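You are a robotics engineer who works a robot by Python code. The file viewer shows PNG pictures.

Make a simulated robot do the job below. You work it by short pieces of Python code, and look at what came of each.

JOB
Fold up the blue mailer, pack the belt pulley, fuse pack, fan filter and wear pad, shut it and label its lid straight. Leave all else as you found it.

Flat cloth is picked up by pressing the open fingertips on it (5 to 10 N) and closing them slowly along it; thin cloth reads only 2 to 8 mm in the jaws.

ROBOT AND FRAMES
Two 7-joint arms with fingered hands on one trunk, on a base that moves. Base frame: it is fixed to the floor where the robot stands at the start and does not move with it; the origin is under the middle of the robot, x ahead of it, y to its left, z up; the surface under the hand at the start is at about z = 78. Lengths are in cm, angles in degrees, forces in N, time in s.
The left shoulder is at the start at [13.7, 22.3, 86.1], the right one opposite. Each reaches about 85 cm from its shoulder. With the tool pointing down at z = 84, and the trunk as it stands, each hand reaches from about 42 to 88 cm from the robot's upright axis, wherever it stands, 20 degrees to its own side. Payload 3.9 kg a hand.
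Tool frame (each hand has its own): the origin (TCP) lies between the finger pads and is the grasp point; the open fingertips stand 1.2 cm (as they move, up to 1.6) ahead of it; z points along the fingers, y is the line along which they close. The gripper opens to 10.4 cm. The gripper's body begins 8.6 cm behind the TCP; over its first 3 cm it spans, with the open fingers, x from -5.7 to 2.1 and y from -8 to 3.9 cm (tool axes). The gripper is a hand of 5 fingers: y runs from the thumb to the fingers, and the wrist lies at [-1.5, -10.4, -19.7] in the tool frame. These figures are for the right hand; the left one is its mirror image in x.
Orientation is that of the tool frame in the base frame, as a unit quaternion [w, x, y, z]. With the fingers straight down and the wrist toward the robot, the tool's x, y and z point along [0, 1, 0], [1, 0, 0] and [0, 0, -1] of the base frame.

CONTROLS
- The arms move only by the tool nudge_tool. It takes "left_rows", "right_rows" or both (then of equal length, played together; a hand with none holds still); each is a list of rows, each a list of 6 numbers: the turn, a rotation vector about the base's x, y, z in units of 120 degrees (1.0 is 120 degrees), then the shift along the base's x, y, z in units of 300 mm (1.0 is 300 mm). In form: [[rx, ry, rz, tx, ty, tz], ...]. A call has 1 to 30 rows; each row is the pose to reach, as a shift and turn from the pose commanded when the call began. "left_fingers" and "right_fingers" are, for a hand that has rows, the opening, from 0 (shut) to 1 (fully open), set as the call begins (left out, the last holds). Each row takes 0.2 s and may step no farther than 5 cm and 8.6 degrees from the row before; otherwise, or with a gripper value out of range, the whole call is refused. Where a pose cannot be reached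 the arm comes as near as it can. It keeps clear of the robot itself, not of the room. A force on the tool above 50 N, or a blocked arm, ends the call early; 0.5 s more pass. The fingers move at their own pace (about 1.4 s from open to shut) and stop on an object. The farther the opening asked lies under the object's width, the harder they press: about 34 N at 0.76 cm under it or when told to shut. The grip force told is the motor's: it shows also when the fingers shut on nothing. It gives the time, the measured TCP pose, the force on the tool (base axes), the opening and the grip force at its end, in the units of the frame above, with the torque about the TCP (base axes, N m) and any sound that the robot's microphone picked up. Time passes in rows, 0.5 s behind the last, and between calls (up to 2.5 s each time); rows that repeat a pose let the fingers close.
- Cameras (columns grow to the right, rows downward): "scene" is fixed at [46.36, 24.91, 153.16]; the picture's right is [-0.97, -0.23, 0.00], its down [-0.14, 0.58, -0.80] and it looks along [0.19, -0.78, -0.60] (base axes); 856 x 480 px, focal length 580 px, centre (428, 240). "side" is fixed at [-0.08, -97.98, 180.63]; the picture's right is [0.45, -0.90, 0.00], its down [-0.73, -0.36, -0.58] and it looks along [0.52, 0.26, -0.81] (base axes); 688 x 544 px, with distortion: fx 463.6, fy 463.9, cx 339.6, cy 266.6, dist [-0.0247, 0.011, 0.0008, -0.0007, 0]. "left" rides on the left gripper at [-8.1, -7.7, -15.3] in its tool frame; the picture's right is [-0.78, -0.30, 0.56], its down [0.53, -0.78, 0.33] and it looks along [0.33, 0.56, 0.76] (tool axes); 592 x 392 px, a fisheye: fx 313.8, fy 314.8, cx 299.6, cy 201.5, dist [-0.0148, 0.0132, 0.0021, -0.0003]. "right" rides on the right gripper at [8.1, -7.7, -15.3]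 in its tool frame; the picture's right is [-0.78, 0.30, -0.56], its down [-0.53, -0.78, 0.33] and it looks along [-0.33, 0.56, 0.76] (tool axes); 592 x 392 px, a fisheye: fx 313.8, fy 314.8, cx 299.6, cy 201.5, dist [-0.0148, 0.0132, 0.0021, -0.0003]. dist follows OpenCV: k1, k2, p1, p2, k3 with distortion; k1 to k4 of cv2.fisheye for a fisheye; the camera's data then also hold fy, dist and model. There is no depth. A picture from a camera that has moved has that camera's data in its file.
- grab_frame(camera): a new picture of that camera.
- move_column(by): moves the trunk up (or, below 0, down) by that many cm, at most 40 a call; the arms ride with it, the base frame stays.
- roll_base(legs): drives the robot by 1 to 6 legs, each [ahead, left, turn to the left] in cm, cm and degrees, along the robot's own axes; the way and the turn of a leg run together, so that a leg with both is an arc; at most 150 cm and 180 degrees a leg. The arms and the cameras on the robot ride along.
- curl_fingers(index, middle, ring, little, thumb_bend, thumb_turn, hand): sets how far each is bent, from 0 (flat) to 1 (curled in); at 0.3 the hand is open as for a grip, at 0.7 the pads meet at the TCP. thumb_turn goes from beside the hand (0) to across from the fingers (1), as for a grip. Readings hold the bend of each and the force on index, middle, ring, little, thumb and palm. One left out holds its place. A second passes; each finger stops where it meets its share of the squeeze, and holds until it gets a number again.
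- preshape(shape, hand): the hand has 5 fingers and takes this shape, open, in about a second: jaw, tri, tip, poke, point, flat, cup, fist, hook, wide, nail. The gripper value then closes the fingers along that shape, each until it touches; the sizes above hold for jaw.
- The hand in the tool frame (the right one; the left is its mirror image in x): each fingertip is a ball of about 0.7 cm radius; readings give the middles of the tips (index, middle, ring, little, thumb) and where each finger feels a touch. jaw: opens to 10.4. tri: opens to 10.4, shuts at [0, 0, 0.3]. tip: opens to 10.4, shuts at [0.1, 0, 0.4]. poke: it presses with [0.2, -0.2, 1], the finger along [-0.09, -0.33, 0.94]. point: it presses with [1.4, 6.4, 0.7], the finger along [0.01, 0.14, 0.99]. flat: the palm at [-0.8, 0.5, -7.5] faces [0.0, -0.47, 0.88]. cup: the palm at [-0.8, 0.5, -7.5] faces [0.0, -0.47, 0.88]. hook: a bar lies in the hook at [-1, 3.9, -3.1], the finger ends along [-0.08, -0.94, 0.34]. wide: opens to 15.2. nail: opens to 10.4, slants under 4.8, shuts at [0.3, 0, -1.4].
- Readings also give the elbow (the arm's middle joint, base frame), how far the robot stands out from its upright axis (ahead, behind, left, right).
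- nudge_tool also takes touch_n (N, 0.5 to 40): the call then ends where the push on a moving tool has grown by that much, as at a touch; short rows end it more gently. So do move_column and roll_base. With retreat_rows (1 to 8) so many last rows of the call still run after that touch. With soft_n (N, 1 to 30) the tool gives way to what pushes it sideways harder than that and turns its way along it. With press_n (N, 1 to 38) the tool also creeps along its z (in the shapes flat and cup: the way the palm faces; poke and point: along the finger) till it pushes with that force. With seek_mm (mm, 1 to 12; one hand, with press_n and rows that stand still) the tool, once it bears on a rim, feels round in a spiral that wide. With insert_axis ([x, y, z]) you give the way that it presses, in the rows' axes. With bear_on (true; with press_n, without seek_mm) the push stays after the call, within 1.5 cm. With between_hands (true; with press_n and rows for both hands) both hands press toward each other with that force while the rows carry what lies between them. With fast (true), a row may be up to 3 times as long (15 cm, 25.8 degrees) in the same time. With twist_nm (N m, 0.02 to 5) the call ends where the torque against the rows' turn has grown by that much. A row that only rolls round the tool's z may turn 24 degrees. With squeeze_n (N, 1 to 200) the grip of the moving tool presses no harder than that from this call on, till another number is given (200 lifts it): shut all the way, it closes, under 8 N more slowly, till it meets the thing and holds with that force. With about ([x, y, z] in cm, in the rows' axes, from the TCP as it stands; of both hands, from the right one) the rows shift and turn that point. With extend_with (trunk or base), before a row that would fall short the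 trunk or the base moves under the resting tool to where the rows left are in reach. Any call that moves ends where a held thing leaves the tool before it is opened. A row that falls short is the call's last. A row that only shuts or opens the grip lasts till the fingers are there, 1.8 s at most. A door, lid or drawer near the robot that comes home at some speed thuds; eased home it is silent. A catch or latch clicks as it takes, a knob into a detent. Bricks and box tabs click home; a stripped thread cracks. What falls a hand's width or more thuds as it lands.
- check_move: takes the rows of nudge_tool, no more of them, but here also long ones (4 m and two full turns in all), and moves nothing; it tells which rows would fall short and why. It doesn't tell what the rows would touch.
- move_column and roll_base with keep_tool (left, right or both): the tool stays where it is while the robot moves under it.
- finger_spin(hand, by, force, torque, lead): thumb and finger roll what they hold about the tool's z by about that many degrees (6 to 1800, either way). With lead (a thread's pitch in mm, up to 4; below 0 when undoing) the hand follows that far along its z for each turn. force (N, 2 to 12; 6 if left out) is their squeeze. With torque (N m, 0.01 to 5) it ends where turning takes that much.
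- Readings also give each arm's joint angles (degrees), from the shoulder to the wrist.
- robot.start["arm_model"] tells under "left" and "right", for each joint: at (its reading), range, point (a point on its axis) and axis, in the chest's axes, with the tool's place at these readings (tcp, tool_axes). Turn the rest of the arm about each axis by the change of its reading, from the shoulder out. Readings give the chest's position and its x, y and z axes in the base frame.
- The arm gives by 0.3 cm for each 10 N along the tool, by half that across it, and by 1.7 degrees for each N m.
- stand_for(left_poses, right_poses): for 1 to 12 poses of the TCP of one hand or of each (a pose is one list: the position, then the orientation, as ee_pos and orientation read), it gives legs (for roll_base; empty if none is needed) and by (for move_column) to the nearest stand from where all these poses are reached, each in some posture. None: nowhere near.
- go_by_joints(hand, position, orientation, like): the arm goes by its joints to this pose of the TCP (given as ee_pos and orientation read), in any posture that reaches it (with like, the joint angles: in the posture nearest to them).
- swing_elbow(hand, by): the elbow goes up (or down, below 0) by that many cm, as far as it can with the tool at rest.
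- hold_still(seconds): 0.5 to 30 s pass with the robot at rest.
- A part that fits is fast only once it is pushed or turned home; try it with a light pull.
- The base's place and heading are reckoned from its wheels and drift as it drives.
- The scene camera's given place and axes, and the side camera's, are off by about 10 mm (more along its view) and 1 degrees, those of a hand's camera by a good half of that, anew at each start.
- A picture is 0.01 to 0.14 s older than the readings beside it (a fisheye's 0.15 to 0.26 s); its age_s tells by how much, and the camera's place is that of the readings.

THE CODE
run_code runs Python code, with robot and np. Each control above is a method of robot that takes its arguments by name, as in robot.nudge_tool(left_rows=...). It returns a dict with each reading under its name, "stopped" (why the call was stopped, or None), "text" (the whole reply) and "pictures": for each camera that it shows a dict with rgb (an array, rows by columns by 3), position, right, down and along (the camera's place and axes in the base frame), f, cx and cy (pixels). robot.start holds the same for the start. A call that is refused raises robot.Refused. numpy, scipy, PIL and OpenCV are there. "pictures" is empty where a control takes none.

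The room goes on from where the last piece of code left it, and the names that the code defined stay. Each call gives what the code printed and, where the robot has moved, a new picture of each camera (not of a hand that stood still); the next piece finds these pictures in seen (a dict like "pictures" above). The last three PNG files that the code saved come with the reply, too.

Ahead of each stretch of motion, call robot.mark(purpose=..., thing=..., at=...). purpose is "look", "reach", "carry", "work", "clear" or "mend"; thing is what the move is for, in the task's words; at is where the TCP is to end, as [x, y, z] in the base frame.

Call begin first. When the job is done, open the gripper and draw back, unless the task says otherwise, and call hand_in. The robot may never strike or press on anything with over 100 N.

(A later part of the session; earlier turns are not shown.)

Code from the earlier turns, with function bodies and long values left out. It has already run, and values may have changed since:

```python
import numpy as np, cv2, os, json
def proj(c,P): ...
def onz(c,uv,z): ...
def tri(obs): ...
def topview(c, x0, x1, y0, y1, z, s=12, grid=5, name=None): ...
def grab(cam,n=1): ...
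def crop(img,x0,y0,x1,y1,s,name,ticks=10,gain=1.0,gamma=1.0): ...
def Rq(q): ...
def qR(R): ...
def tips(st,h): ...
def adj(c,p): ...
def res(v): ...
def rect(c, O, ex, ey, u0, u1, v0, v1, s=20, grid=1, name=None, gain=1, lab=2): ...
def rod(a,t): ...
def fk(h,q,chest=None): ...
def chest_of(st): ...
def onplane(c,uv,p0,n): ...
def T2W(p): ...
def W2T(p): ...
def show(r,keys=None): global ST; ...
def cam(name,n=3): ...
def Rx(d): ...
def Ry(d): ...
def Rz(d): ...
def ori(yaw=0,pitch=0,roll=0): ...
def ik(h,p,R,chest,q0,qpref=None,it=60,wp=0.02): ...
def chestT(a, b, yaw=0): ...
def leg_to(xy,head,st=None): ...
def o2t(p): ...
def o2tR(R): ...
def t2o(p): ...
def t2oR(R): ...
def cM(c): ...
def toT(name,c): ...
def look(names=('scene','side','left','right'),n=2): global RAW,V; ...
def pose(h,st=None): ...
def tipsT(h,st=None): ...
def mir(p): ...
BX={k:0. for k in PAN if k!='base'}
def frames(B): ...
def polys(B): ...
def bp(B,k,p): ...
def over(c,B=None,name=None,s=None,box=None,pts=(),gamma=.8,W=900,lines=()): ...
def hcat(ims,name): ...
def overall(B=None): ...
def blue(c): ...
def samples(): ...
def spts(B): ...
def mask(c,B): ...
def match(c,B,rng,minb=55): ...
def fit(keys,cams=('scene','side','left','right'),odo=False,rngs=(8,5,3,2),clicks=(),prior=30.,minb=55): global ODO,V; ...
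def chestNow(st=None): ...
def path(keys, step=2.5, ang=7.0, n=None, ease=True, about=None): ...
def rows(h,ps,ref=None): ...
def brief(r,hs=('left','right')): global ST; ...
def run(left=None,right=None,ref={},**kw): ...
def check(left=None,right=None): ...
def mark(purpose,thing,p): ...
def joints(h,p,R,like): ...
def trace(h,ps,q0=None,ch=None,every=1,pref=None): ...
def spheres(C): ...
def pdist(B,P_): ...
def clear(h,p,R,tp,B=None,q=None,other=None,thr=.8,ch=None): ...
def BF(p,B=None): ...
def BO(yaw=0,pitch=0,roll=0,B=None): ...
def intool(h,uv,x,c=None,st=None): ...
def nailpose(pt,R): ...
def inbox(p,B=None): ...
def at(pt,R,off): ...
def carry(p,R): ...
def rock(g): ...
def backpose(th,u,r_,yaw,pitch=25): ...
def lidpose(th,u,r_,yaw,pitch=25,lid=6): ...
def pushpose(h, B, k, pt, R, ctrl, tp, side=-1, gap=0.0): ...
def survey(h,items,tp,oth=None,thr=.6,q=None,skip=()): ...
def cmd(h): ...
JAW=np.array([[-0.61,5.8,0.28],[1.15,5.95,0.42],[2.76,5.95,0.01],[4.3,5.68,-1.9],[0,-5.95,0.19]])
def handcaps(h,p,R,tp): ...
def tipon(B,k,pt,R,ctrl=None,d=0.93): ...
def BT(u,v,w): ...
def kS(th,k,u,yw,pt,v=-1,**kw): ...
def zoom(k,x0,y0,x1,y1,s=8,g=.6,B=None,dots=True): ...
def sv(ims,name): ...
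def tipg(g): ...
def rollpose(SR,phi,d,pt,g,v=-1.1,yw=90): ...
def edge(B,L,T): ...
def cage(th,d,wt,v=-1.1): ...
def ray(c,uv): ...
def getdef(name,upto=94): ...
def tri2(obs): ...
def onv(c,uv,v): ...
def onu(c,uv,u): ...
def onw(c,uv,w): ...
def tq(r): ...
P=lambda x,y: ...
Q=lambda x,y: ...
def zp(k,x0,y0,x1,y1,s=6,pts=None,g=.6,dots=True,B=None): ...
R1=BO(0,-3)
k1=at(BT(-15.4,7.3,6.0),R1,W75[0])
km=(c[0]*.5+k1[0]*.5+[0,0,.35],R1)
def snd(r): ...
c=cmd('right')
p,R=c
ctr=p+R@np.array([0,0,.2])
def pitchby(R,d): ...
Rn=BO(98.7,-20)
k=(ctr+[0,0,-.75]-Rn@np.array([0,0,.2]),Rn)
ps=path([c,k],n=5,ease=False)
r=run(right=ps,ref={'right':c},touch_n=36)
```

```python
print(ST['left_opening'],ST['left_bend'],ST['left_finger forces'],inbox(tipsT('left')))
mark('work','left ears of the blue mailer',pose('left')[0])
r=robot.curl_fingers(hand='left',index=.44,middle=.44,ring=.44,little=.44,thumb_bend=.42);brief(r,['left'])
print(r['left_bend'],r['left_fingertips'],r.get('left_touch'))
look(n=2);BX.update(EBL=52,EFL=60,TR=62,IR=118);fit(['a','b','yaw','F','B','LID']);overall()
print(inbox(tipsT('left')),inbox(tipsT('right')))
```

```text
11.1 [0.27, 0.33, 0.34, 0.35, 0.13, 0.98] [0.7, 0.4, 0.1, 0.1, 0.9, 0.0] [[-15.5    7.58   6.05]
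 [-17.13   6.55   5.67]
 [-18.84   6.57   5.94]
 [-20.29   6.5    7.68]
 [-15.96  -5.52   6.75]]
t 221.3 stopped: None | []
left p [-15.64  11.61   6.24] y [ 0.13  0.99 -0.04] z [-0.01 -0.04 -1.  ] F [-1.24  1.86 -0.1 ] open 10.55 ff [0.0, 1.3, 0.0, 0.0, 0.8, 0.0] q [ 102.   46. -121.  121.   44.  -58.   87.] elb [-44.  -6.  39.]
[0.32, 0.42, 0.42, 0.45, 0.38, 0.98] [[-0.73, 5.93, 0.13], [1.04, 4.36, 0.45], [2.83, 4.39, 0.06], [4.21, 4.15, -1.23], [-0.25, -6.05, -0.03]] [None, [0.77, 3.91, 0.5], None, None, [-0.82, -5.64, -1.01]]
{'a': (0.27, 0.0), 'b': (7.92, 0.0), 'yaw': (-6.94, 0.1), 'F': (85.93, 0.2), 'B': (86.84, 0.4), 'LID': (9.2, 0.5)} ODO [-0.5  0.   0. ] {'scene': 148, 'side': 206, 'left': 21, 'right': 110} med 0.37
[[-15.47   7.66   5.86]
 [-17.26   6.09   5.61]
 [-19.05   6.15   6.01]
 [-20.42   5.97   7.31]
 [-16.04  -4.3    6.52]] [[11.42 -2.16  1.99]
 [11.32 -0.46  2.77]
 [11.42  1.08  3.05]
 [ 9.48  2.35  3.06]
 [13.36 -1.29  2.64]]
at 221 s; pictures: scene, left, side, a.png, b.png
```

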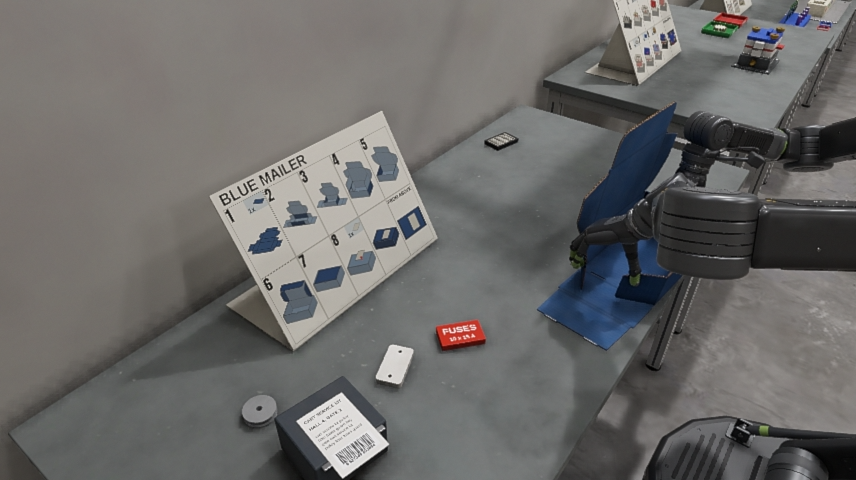

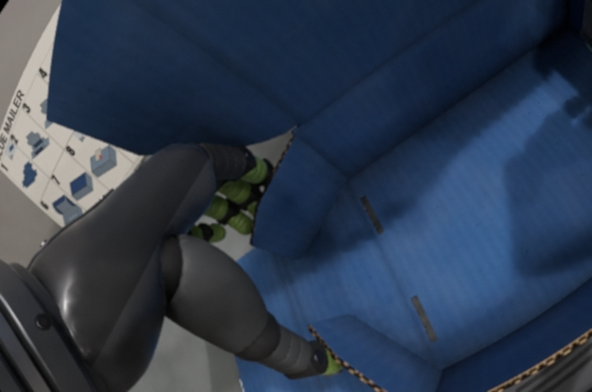

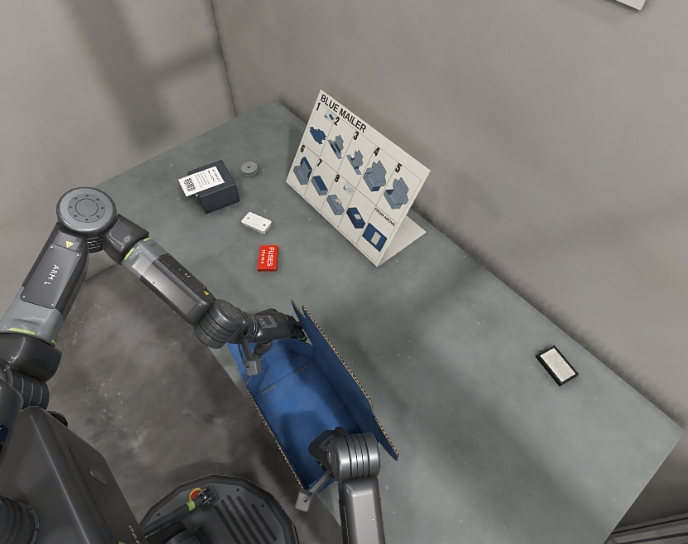

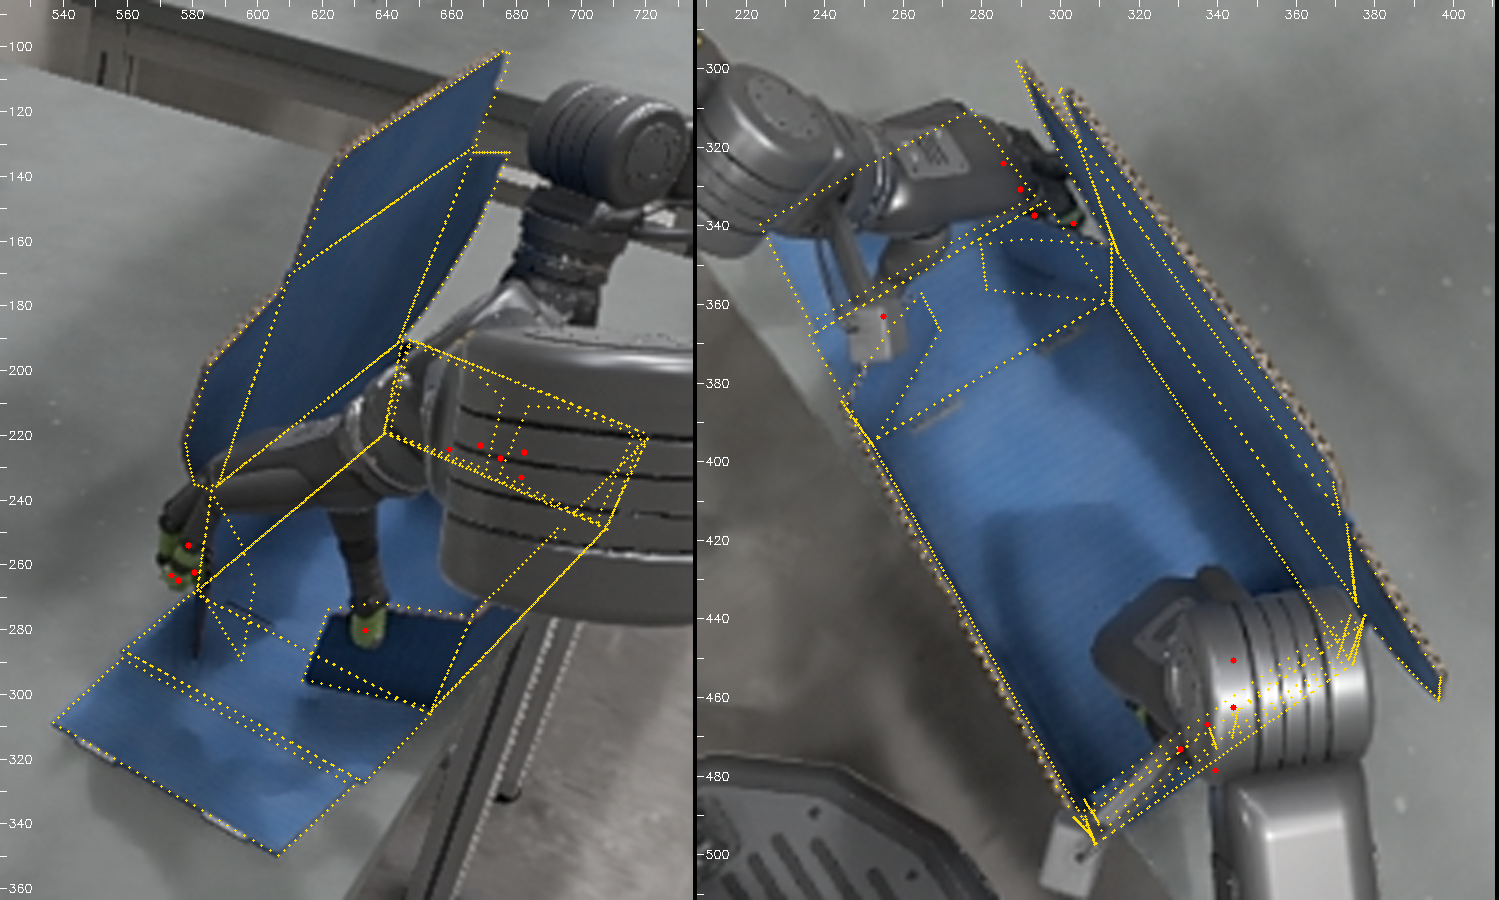

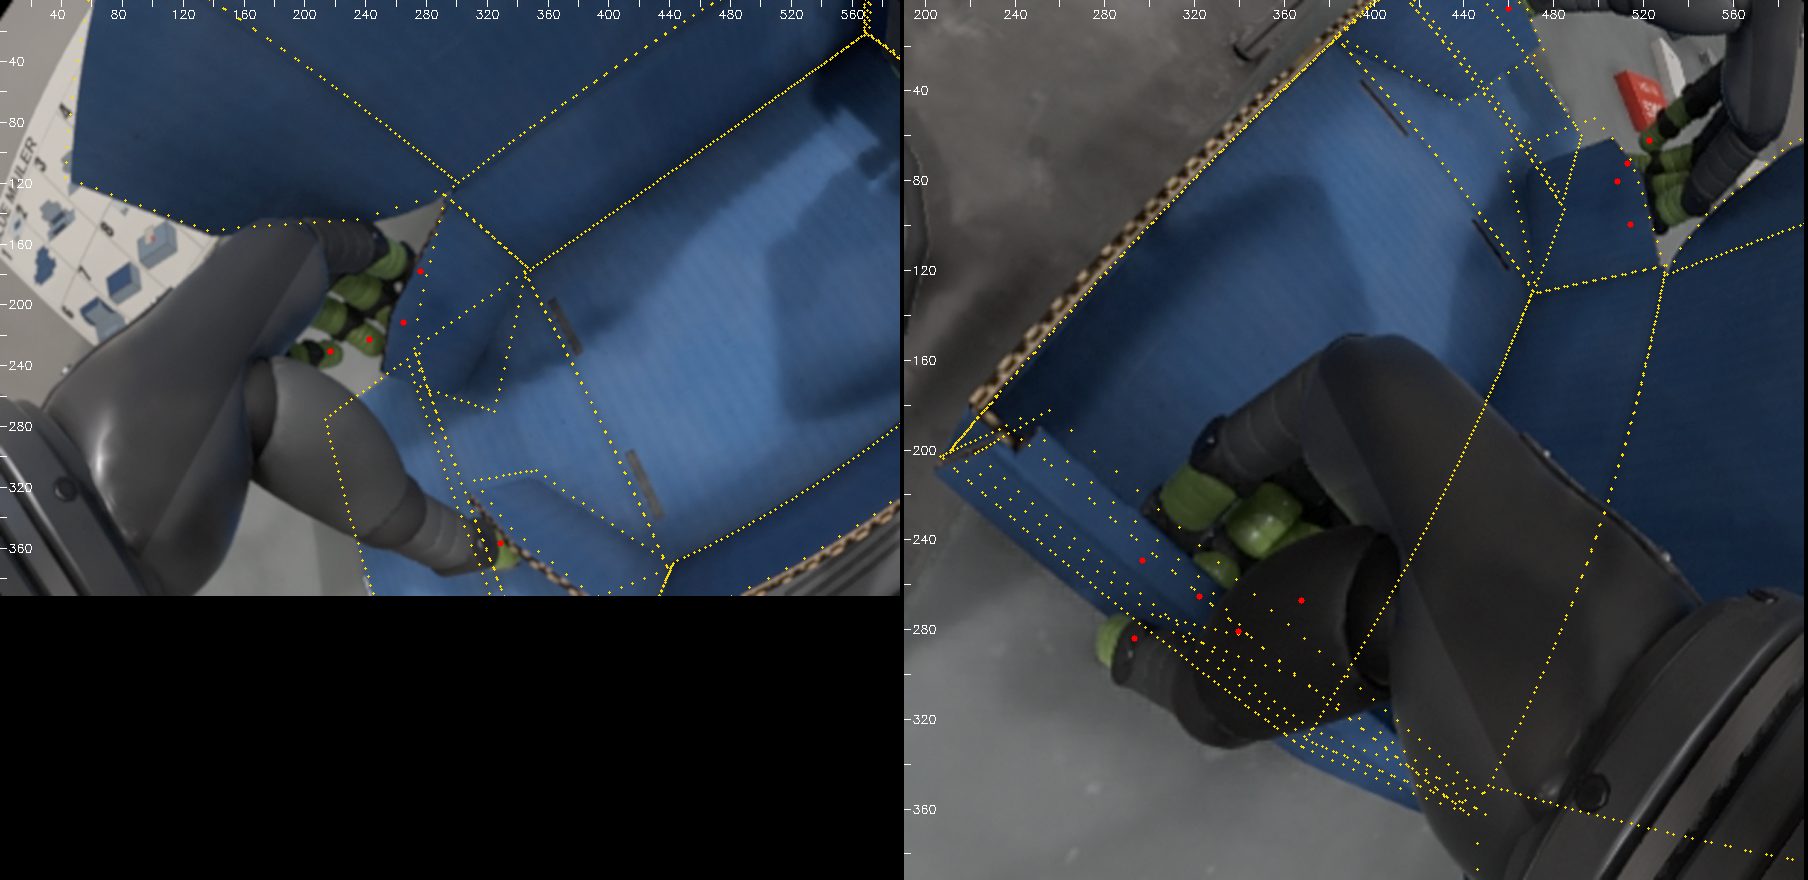

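```python
cl=cmd('left');cr=cmd('right');print(inbox(cl[0]),inbox(cr[0]),inbox(pose('right')[0]))
Rl=BO(0,-2)
kl=[cl,(BT(-15.3,.7,6.3),Rl),(BT(-14,.15,6.4),Rl),(BT(-12.4,0,6.4),Rl)]
pl=path(kl,n=9)
p,R=cr;ctr=p+R@np.array([0,0,.2]);Rn=BO(98,-4)
pr=path([cr,(ctr+[0,0,.0]-Rn@np.array([0,0,.2]),Rn)],n=9,about=[0,0,.2])
mark('work','left ears of the blue mailer',pl[-1][0])
r=run(left=pl,right=pr,ref={'left':cl,'right':cr},left_fingers=.55,squeeze_n=30);snd(r)
print(r['left_bend'],r['left_fingertips'],r.get('left_touch'),r.get('right_touch'))
look(n=2);BX.update(EBL=100,EFL=100);fit(['a','b','yaw','F','B','LID']);overall()
print(inbox(tipsT('left')),inbox(tipsT('right')))
```

```text
[-16.25   1.74   6.24] [12.08 -1.74  2.27] [11.99 -1.58  2.45]
t 223.7 stopped: None | ["left joints allow a turn about the tool's z of: [50.0, -100.0]", "right joints allow a turn about the tool's z of: [140.0, -160.0]"]
left p [-12.09   9.31   6.48] y [ 0.12  0.99 -0.04] z [-0.   -0.04 -1.  ] F [-2.13  1.91  0.3 ] open 8.03 ff [1.0, 0.0, 0.0, 0.0, 2.2, 0.0] q [ 100.   40. -119.  124.   42.  -64.   95.] elb [-42.  -4.  39.]
right p [12.15  4.86  2.63] y [-0.99 -0.01 -0.1 ] z [ 0.1  -0.   -0.99] F [ 2.38 -1.48  7.3 ] open 0.53 ff [4.5, 4.3, 11.5, 0.0, 22.6, 0.1] q [ 39.  38. -44. 109.  73. -83. -41.] elb [ 41. -14.  16.]
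[]
[0.4, 0.38, 0.38, 0.39, 0.39, 1.0] [[-0.53, 4.55, 0.39], [1.07, 4.72, 0.42], [2.84, 4.88, -0.04], [4.29, 4.9, -1.47], [0.15, -4.54, 0.27]] [[-1.42, 4.89, -1.38], None, None, None, [-0.62, -4.97, -1.47]] [[0.54, 0.02, 0.1], [-1.31, -0.3, -0.23], [-2.35, -0.48, -0.45], None, [-0.11, -0.94, 0.3]]
{'a': (0.97, 0.0), 'b': (8.64, 0.0), 'yaw': (-10.02, 0.1), 'F': (85.1, 0.3), 'B': (87.64, 0.5), 'LID': (8.66, 0.6)} ODO [-0.5  0.   0. ] {'scene': 177, 'side': 187, 'left': 55, 'right': 71} med 0.48
[[-12.69   2.94   5.91]
 [-14.29   3.02   5.87]
 [-16.07   3.11   6.31]
 [-17.53   3.11   7.73]
 [-12.9   -6.16   6.39]] [[11.23 -2.33  2.54]
 [11.19 -0.69  3.18]
 [11.34  0.77  3.4 ]
 [ 9.16  2.07  3.64]
 [13.05 -1.47  2.51]]
at 224 s; pictures: scene, right, left, side, a.png, b.png
```

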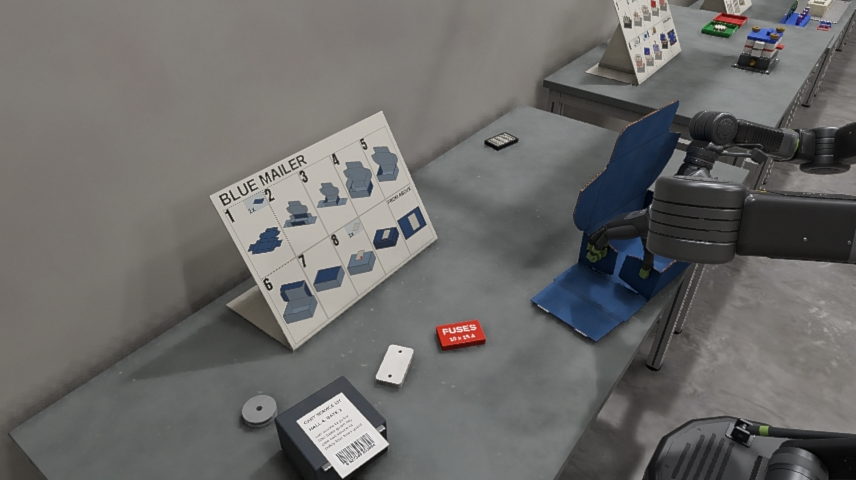

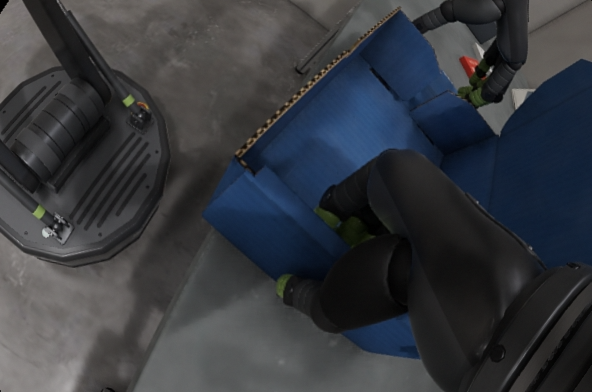

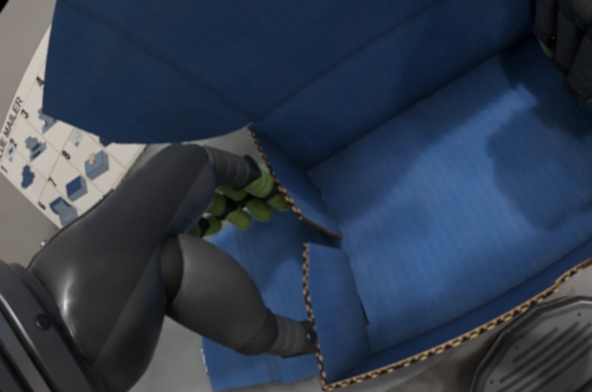

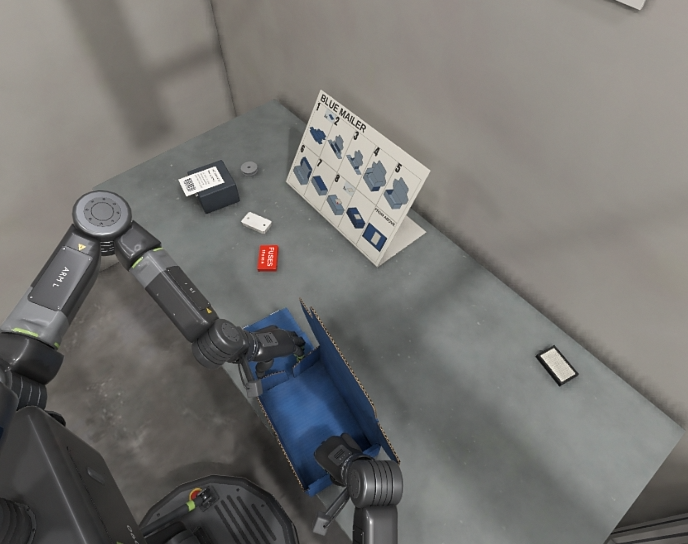

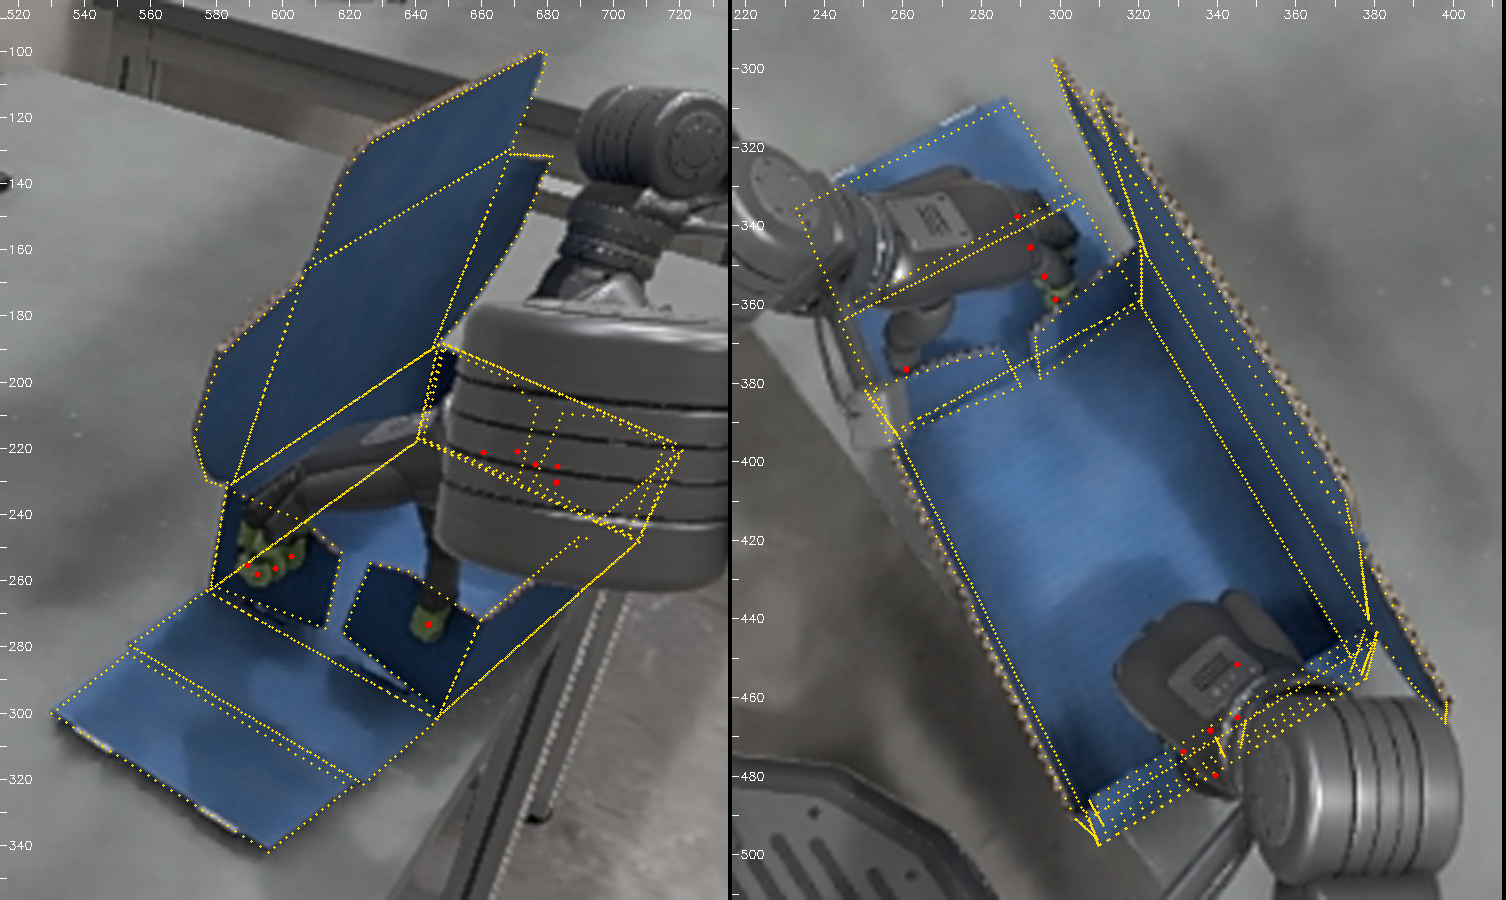

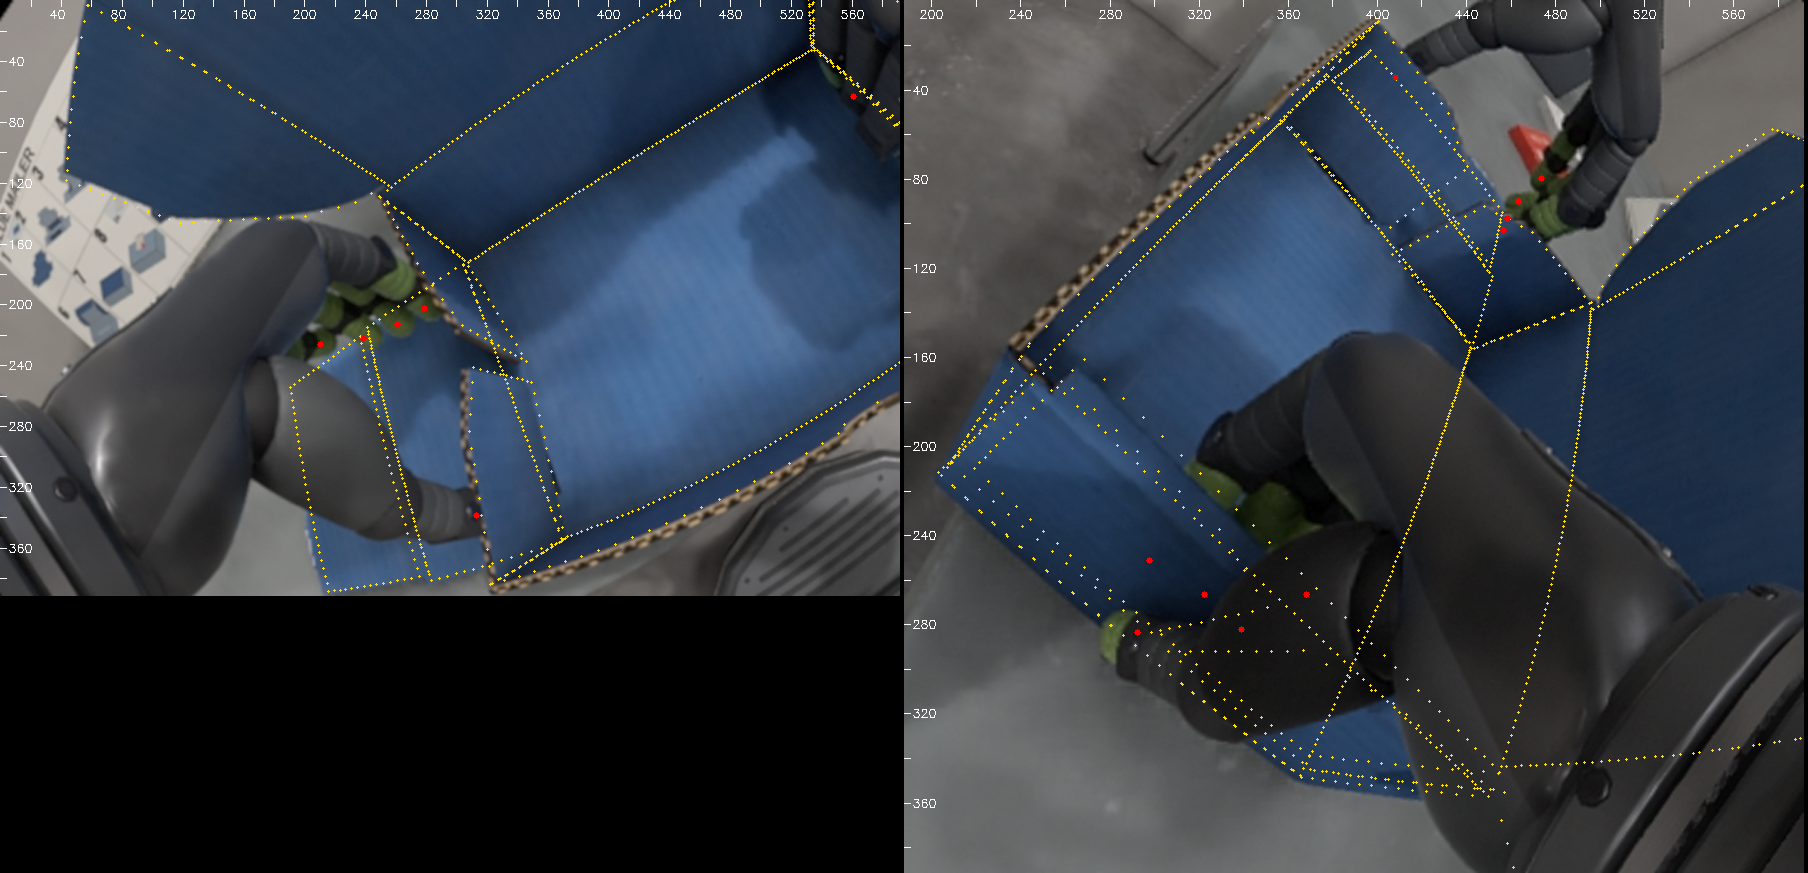

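```python
sv([zoom('right',190,120,410,300,6,dots=False)],'a.png')
sv([zoom('side',280,420,410,510,9,dots=False)],'b.png')
print(inbox(np.array(V['right']['position'])))
```

```text
[19.13 -8.62 18.92]
at 224 s; pictures: a.png, b.png
```

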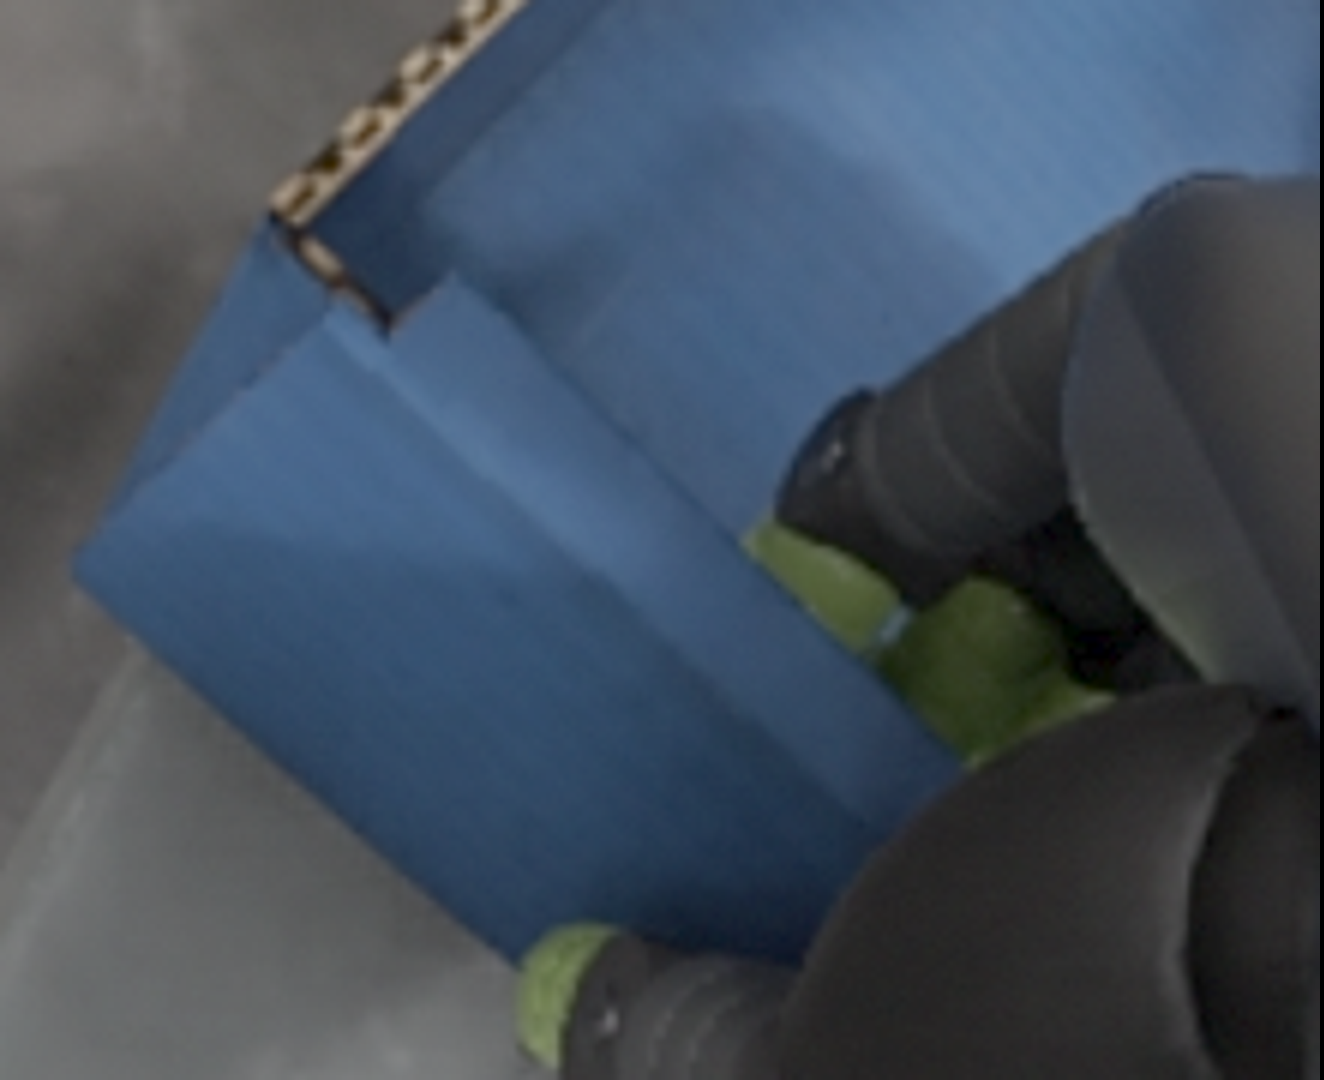

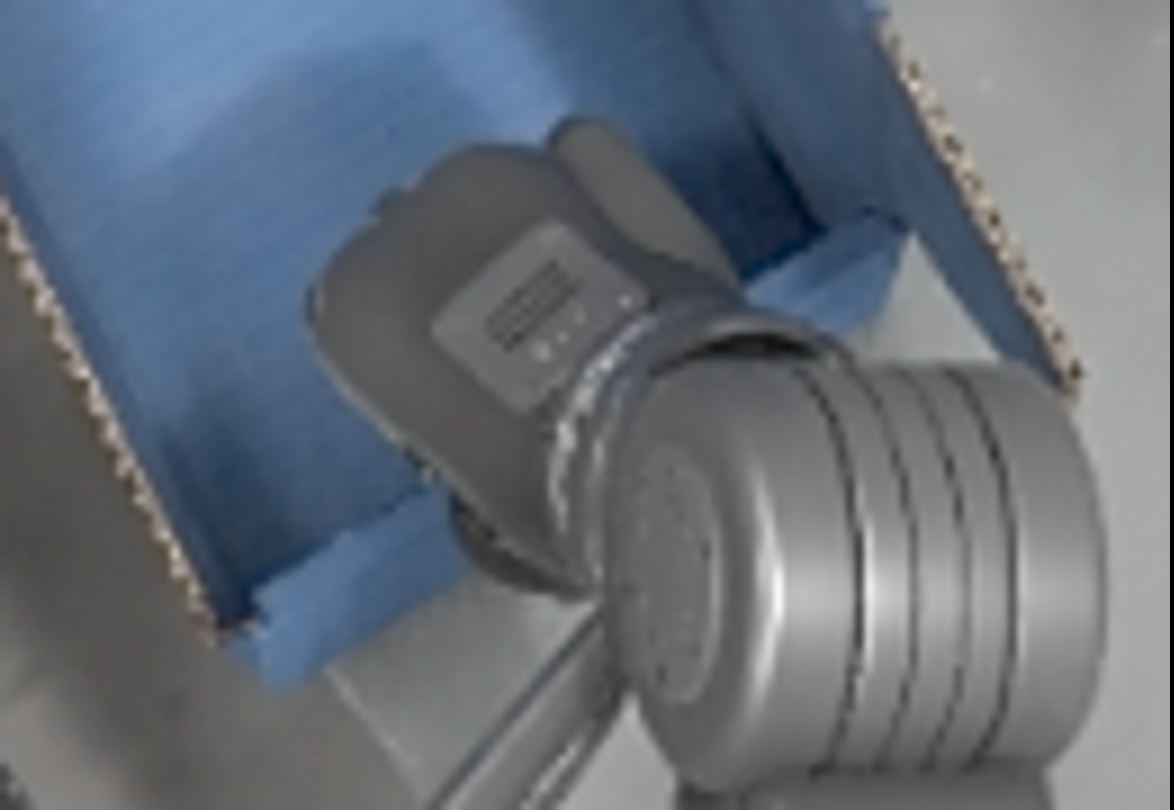

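```python
print(getdef('getdef'))
import linecache
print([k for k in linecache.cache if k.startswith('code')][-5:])
PT=np.array([[-1.4,6.3,0.0],[0.93,-0.71,-5.74],[2.54,-1.04,-6.27],[3.82,-0.99,-6.74],[0,-3,-4]])
oth=handcaps('right',*pose('right'),ST['right_fingertips'])
JL=np.array(JAW)
for yw,pt in[(0,0),(-15,5),(-25,10),(-15,15)]:
    k=at(BT(12.1,-5.9,9.15),BO(yw,pt),PT[0])
    survey('left',[((yw,pt),k,BX)],PT,oth=oth,thr=2.5)
    k=at(BT(12.1,-5.9,9.15),BO(yw,pt),JL[1])
    survey('left',[((yw,pt,'jaw'),k,BX)],JL,oth=oth,thr=2.5)
cl=cmd('left');print(inbox(cl[0]))
```

```text
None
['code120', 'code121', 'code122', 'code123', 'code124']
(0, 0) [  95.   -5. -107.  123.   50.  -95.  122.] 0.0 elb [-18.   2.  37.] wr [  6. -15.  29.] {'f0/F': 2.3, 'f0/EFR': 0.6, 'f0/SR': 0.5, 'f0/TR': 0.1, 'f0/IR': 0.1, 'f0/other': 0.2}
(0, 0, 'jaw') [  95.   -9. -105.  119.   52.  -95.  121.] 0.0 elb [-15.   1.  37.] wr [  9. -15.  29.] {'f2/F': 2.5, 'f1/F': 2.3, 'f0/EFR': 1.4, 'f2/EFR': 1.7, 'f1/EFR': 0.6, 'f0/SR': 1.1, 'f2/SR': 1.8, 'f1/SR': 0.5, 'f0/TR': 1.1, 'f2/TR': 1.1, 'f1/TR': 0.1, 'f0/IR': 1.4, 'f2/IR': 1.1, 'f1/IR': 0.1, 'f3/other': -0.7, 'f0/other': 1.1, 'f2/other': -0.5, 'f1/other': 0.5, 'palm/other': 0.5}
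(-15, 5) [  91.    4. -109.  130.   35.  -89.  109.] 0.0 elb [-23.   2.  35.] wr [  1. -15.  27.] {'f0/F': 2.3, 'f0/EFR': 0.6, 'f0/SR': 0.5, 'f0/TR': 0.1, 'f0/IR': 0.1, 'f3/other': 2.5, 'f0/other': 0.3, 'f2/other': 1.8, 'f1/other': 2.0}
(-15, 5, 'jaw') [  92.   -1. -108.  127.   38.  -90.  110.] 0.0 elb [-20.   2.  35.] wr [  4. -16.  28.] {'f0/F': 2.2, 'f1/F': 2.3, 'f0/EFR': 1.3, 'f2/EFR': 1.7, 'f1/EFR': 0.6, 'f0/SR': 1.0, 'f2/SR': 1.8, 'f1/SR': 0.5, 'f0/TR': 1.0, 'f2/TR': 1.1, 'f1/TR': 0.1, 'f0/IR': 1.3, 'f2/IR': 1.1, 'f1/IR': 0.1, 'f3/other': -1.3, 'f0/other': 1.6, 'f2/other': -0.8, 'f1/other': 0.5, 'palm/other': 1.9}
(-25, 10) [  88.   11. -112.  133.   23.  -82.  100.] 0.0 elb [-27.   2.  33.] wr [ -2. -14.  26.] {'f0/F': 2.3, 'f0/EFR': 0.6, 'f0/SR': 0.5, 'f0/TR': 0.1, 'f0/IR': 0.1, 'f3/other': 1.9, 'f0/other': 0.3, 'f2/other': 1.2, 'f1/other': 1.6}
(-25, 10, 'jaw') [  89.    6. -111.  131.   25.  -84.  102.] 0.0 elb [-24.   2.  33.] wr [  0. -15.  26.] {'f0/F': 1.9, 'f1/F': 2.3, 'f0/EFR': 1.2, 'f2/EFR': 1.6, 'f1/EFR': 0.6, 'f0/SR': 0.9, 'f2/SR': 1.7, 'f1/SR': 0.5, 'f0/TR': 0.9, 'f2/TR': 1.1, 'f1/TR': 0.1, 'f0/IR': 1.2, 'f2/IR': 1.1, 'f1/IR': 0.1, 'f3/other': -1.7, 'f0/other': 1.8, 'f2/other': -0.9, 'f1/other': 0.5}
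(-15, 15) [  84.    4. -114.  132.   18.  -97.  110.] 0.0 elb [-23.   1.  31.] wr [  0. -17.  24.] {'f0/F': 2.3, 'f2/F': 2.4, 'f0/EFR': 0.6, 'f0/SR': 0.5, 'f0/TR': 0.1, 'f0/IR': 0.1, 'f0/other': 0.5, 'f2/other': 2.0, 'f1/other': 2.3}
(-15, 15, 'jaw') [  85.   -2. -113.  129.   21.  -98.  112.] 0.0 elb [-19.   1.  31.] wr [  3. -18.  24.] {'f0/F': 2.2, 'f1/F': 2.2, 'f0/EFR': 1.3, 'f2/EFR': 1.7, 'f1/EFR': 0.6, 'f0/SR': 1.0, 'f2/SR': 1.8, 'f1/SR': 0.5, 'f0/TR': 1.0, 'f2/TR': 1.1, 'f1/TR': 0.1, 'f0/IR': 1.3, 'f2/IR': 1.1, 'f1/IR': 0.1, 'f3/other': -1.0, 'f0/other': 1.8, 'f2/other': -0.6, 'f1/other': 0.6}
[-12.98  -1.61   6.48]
at 224 s; pictures: scene, side
```

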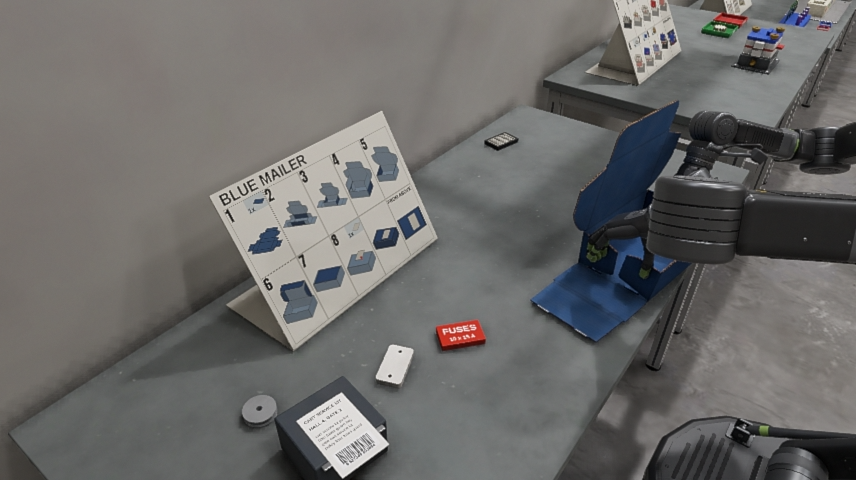

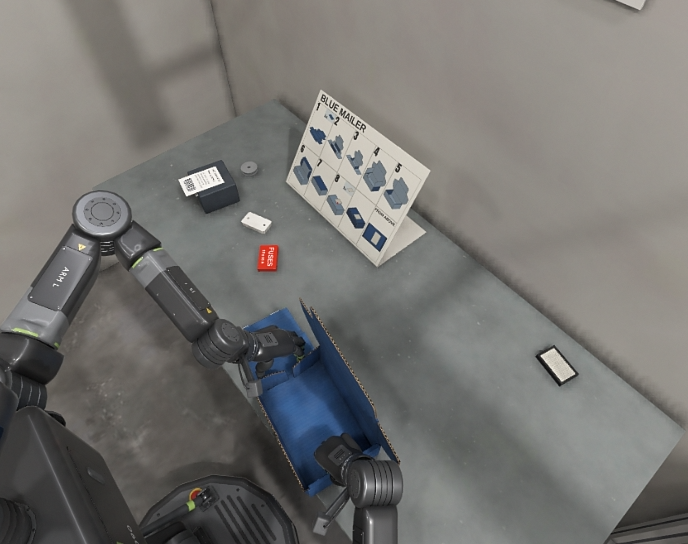

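```python
Rl=BO(4,-2)
kA=(BT(-11.15,-.15,6.5),Rl)
p1=path([cl,(BT(-12.3,-.6,6.5),BO(3,-2)),kA],n=5)
mark('work','left ears of the blue mailer',kA[0])
r=run(left=p1,ref={'left':cl},touch_n=9);snd(r)
look(n=2);BX.update(EBL=124,EFL=124);fit(['a','b','yaw','F','B','LID']);overall()
print(inbox(tipsT('left')),inbox(tipsT('right')))
```

```text
t 225.4 stopped: None | ["left joints allow a turn about the tool's z of: [50.0, -100.0]"]
left p [-9.96 10.55  6.48] y [ 0.11  0.99 -0.03] z [-0.   -0.03 -1.  ] F [-2.02 -0.11  0.3 ] open 8.38 ff [1.1, 0.1, 0.0, 0.0, 1.5, 0.0] q [  99.   36. -118.  121.   43.  -66.   96.] elb [-40.  -3.  39.]
[]
{'a': (1.3, 0.0), 'b': (9.11, 0.0), 'yaw': (-12.38, 0.1), 'F': (85.08, 0.4), 'B': (88.1, 0.4), 'LID': (8.22, 0.5)} ODO [-0.5  0.   0. ] {'scene': 167, 'side': 180, 'left': 17, 'right': 67} med 0.4
[[-11.12   3.74   5.82]
 [-12.87   3.56   5.92]
 [-14.65   3.54   6.37]
 [-16.1    3.45   7.8 ]
 [-11.01  -5.74   6.34]] [[11.2  -2.39  2.34]
 [11.1  -0.75  2.98]
 [11.2   0.72  3.21]
 [ 8.97  1.94  3.44]
 [12.99 -1.46  2.31]]
at 225 s; pictures: scene, left, side, a.png, b.png
```

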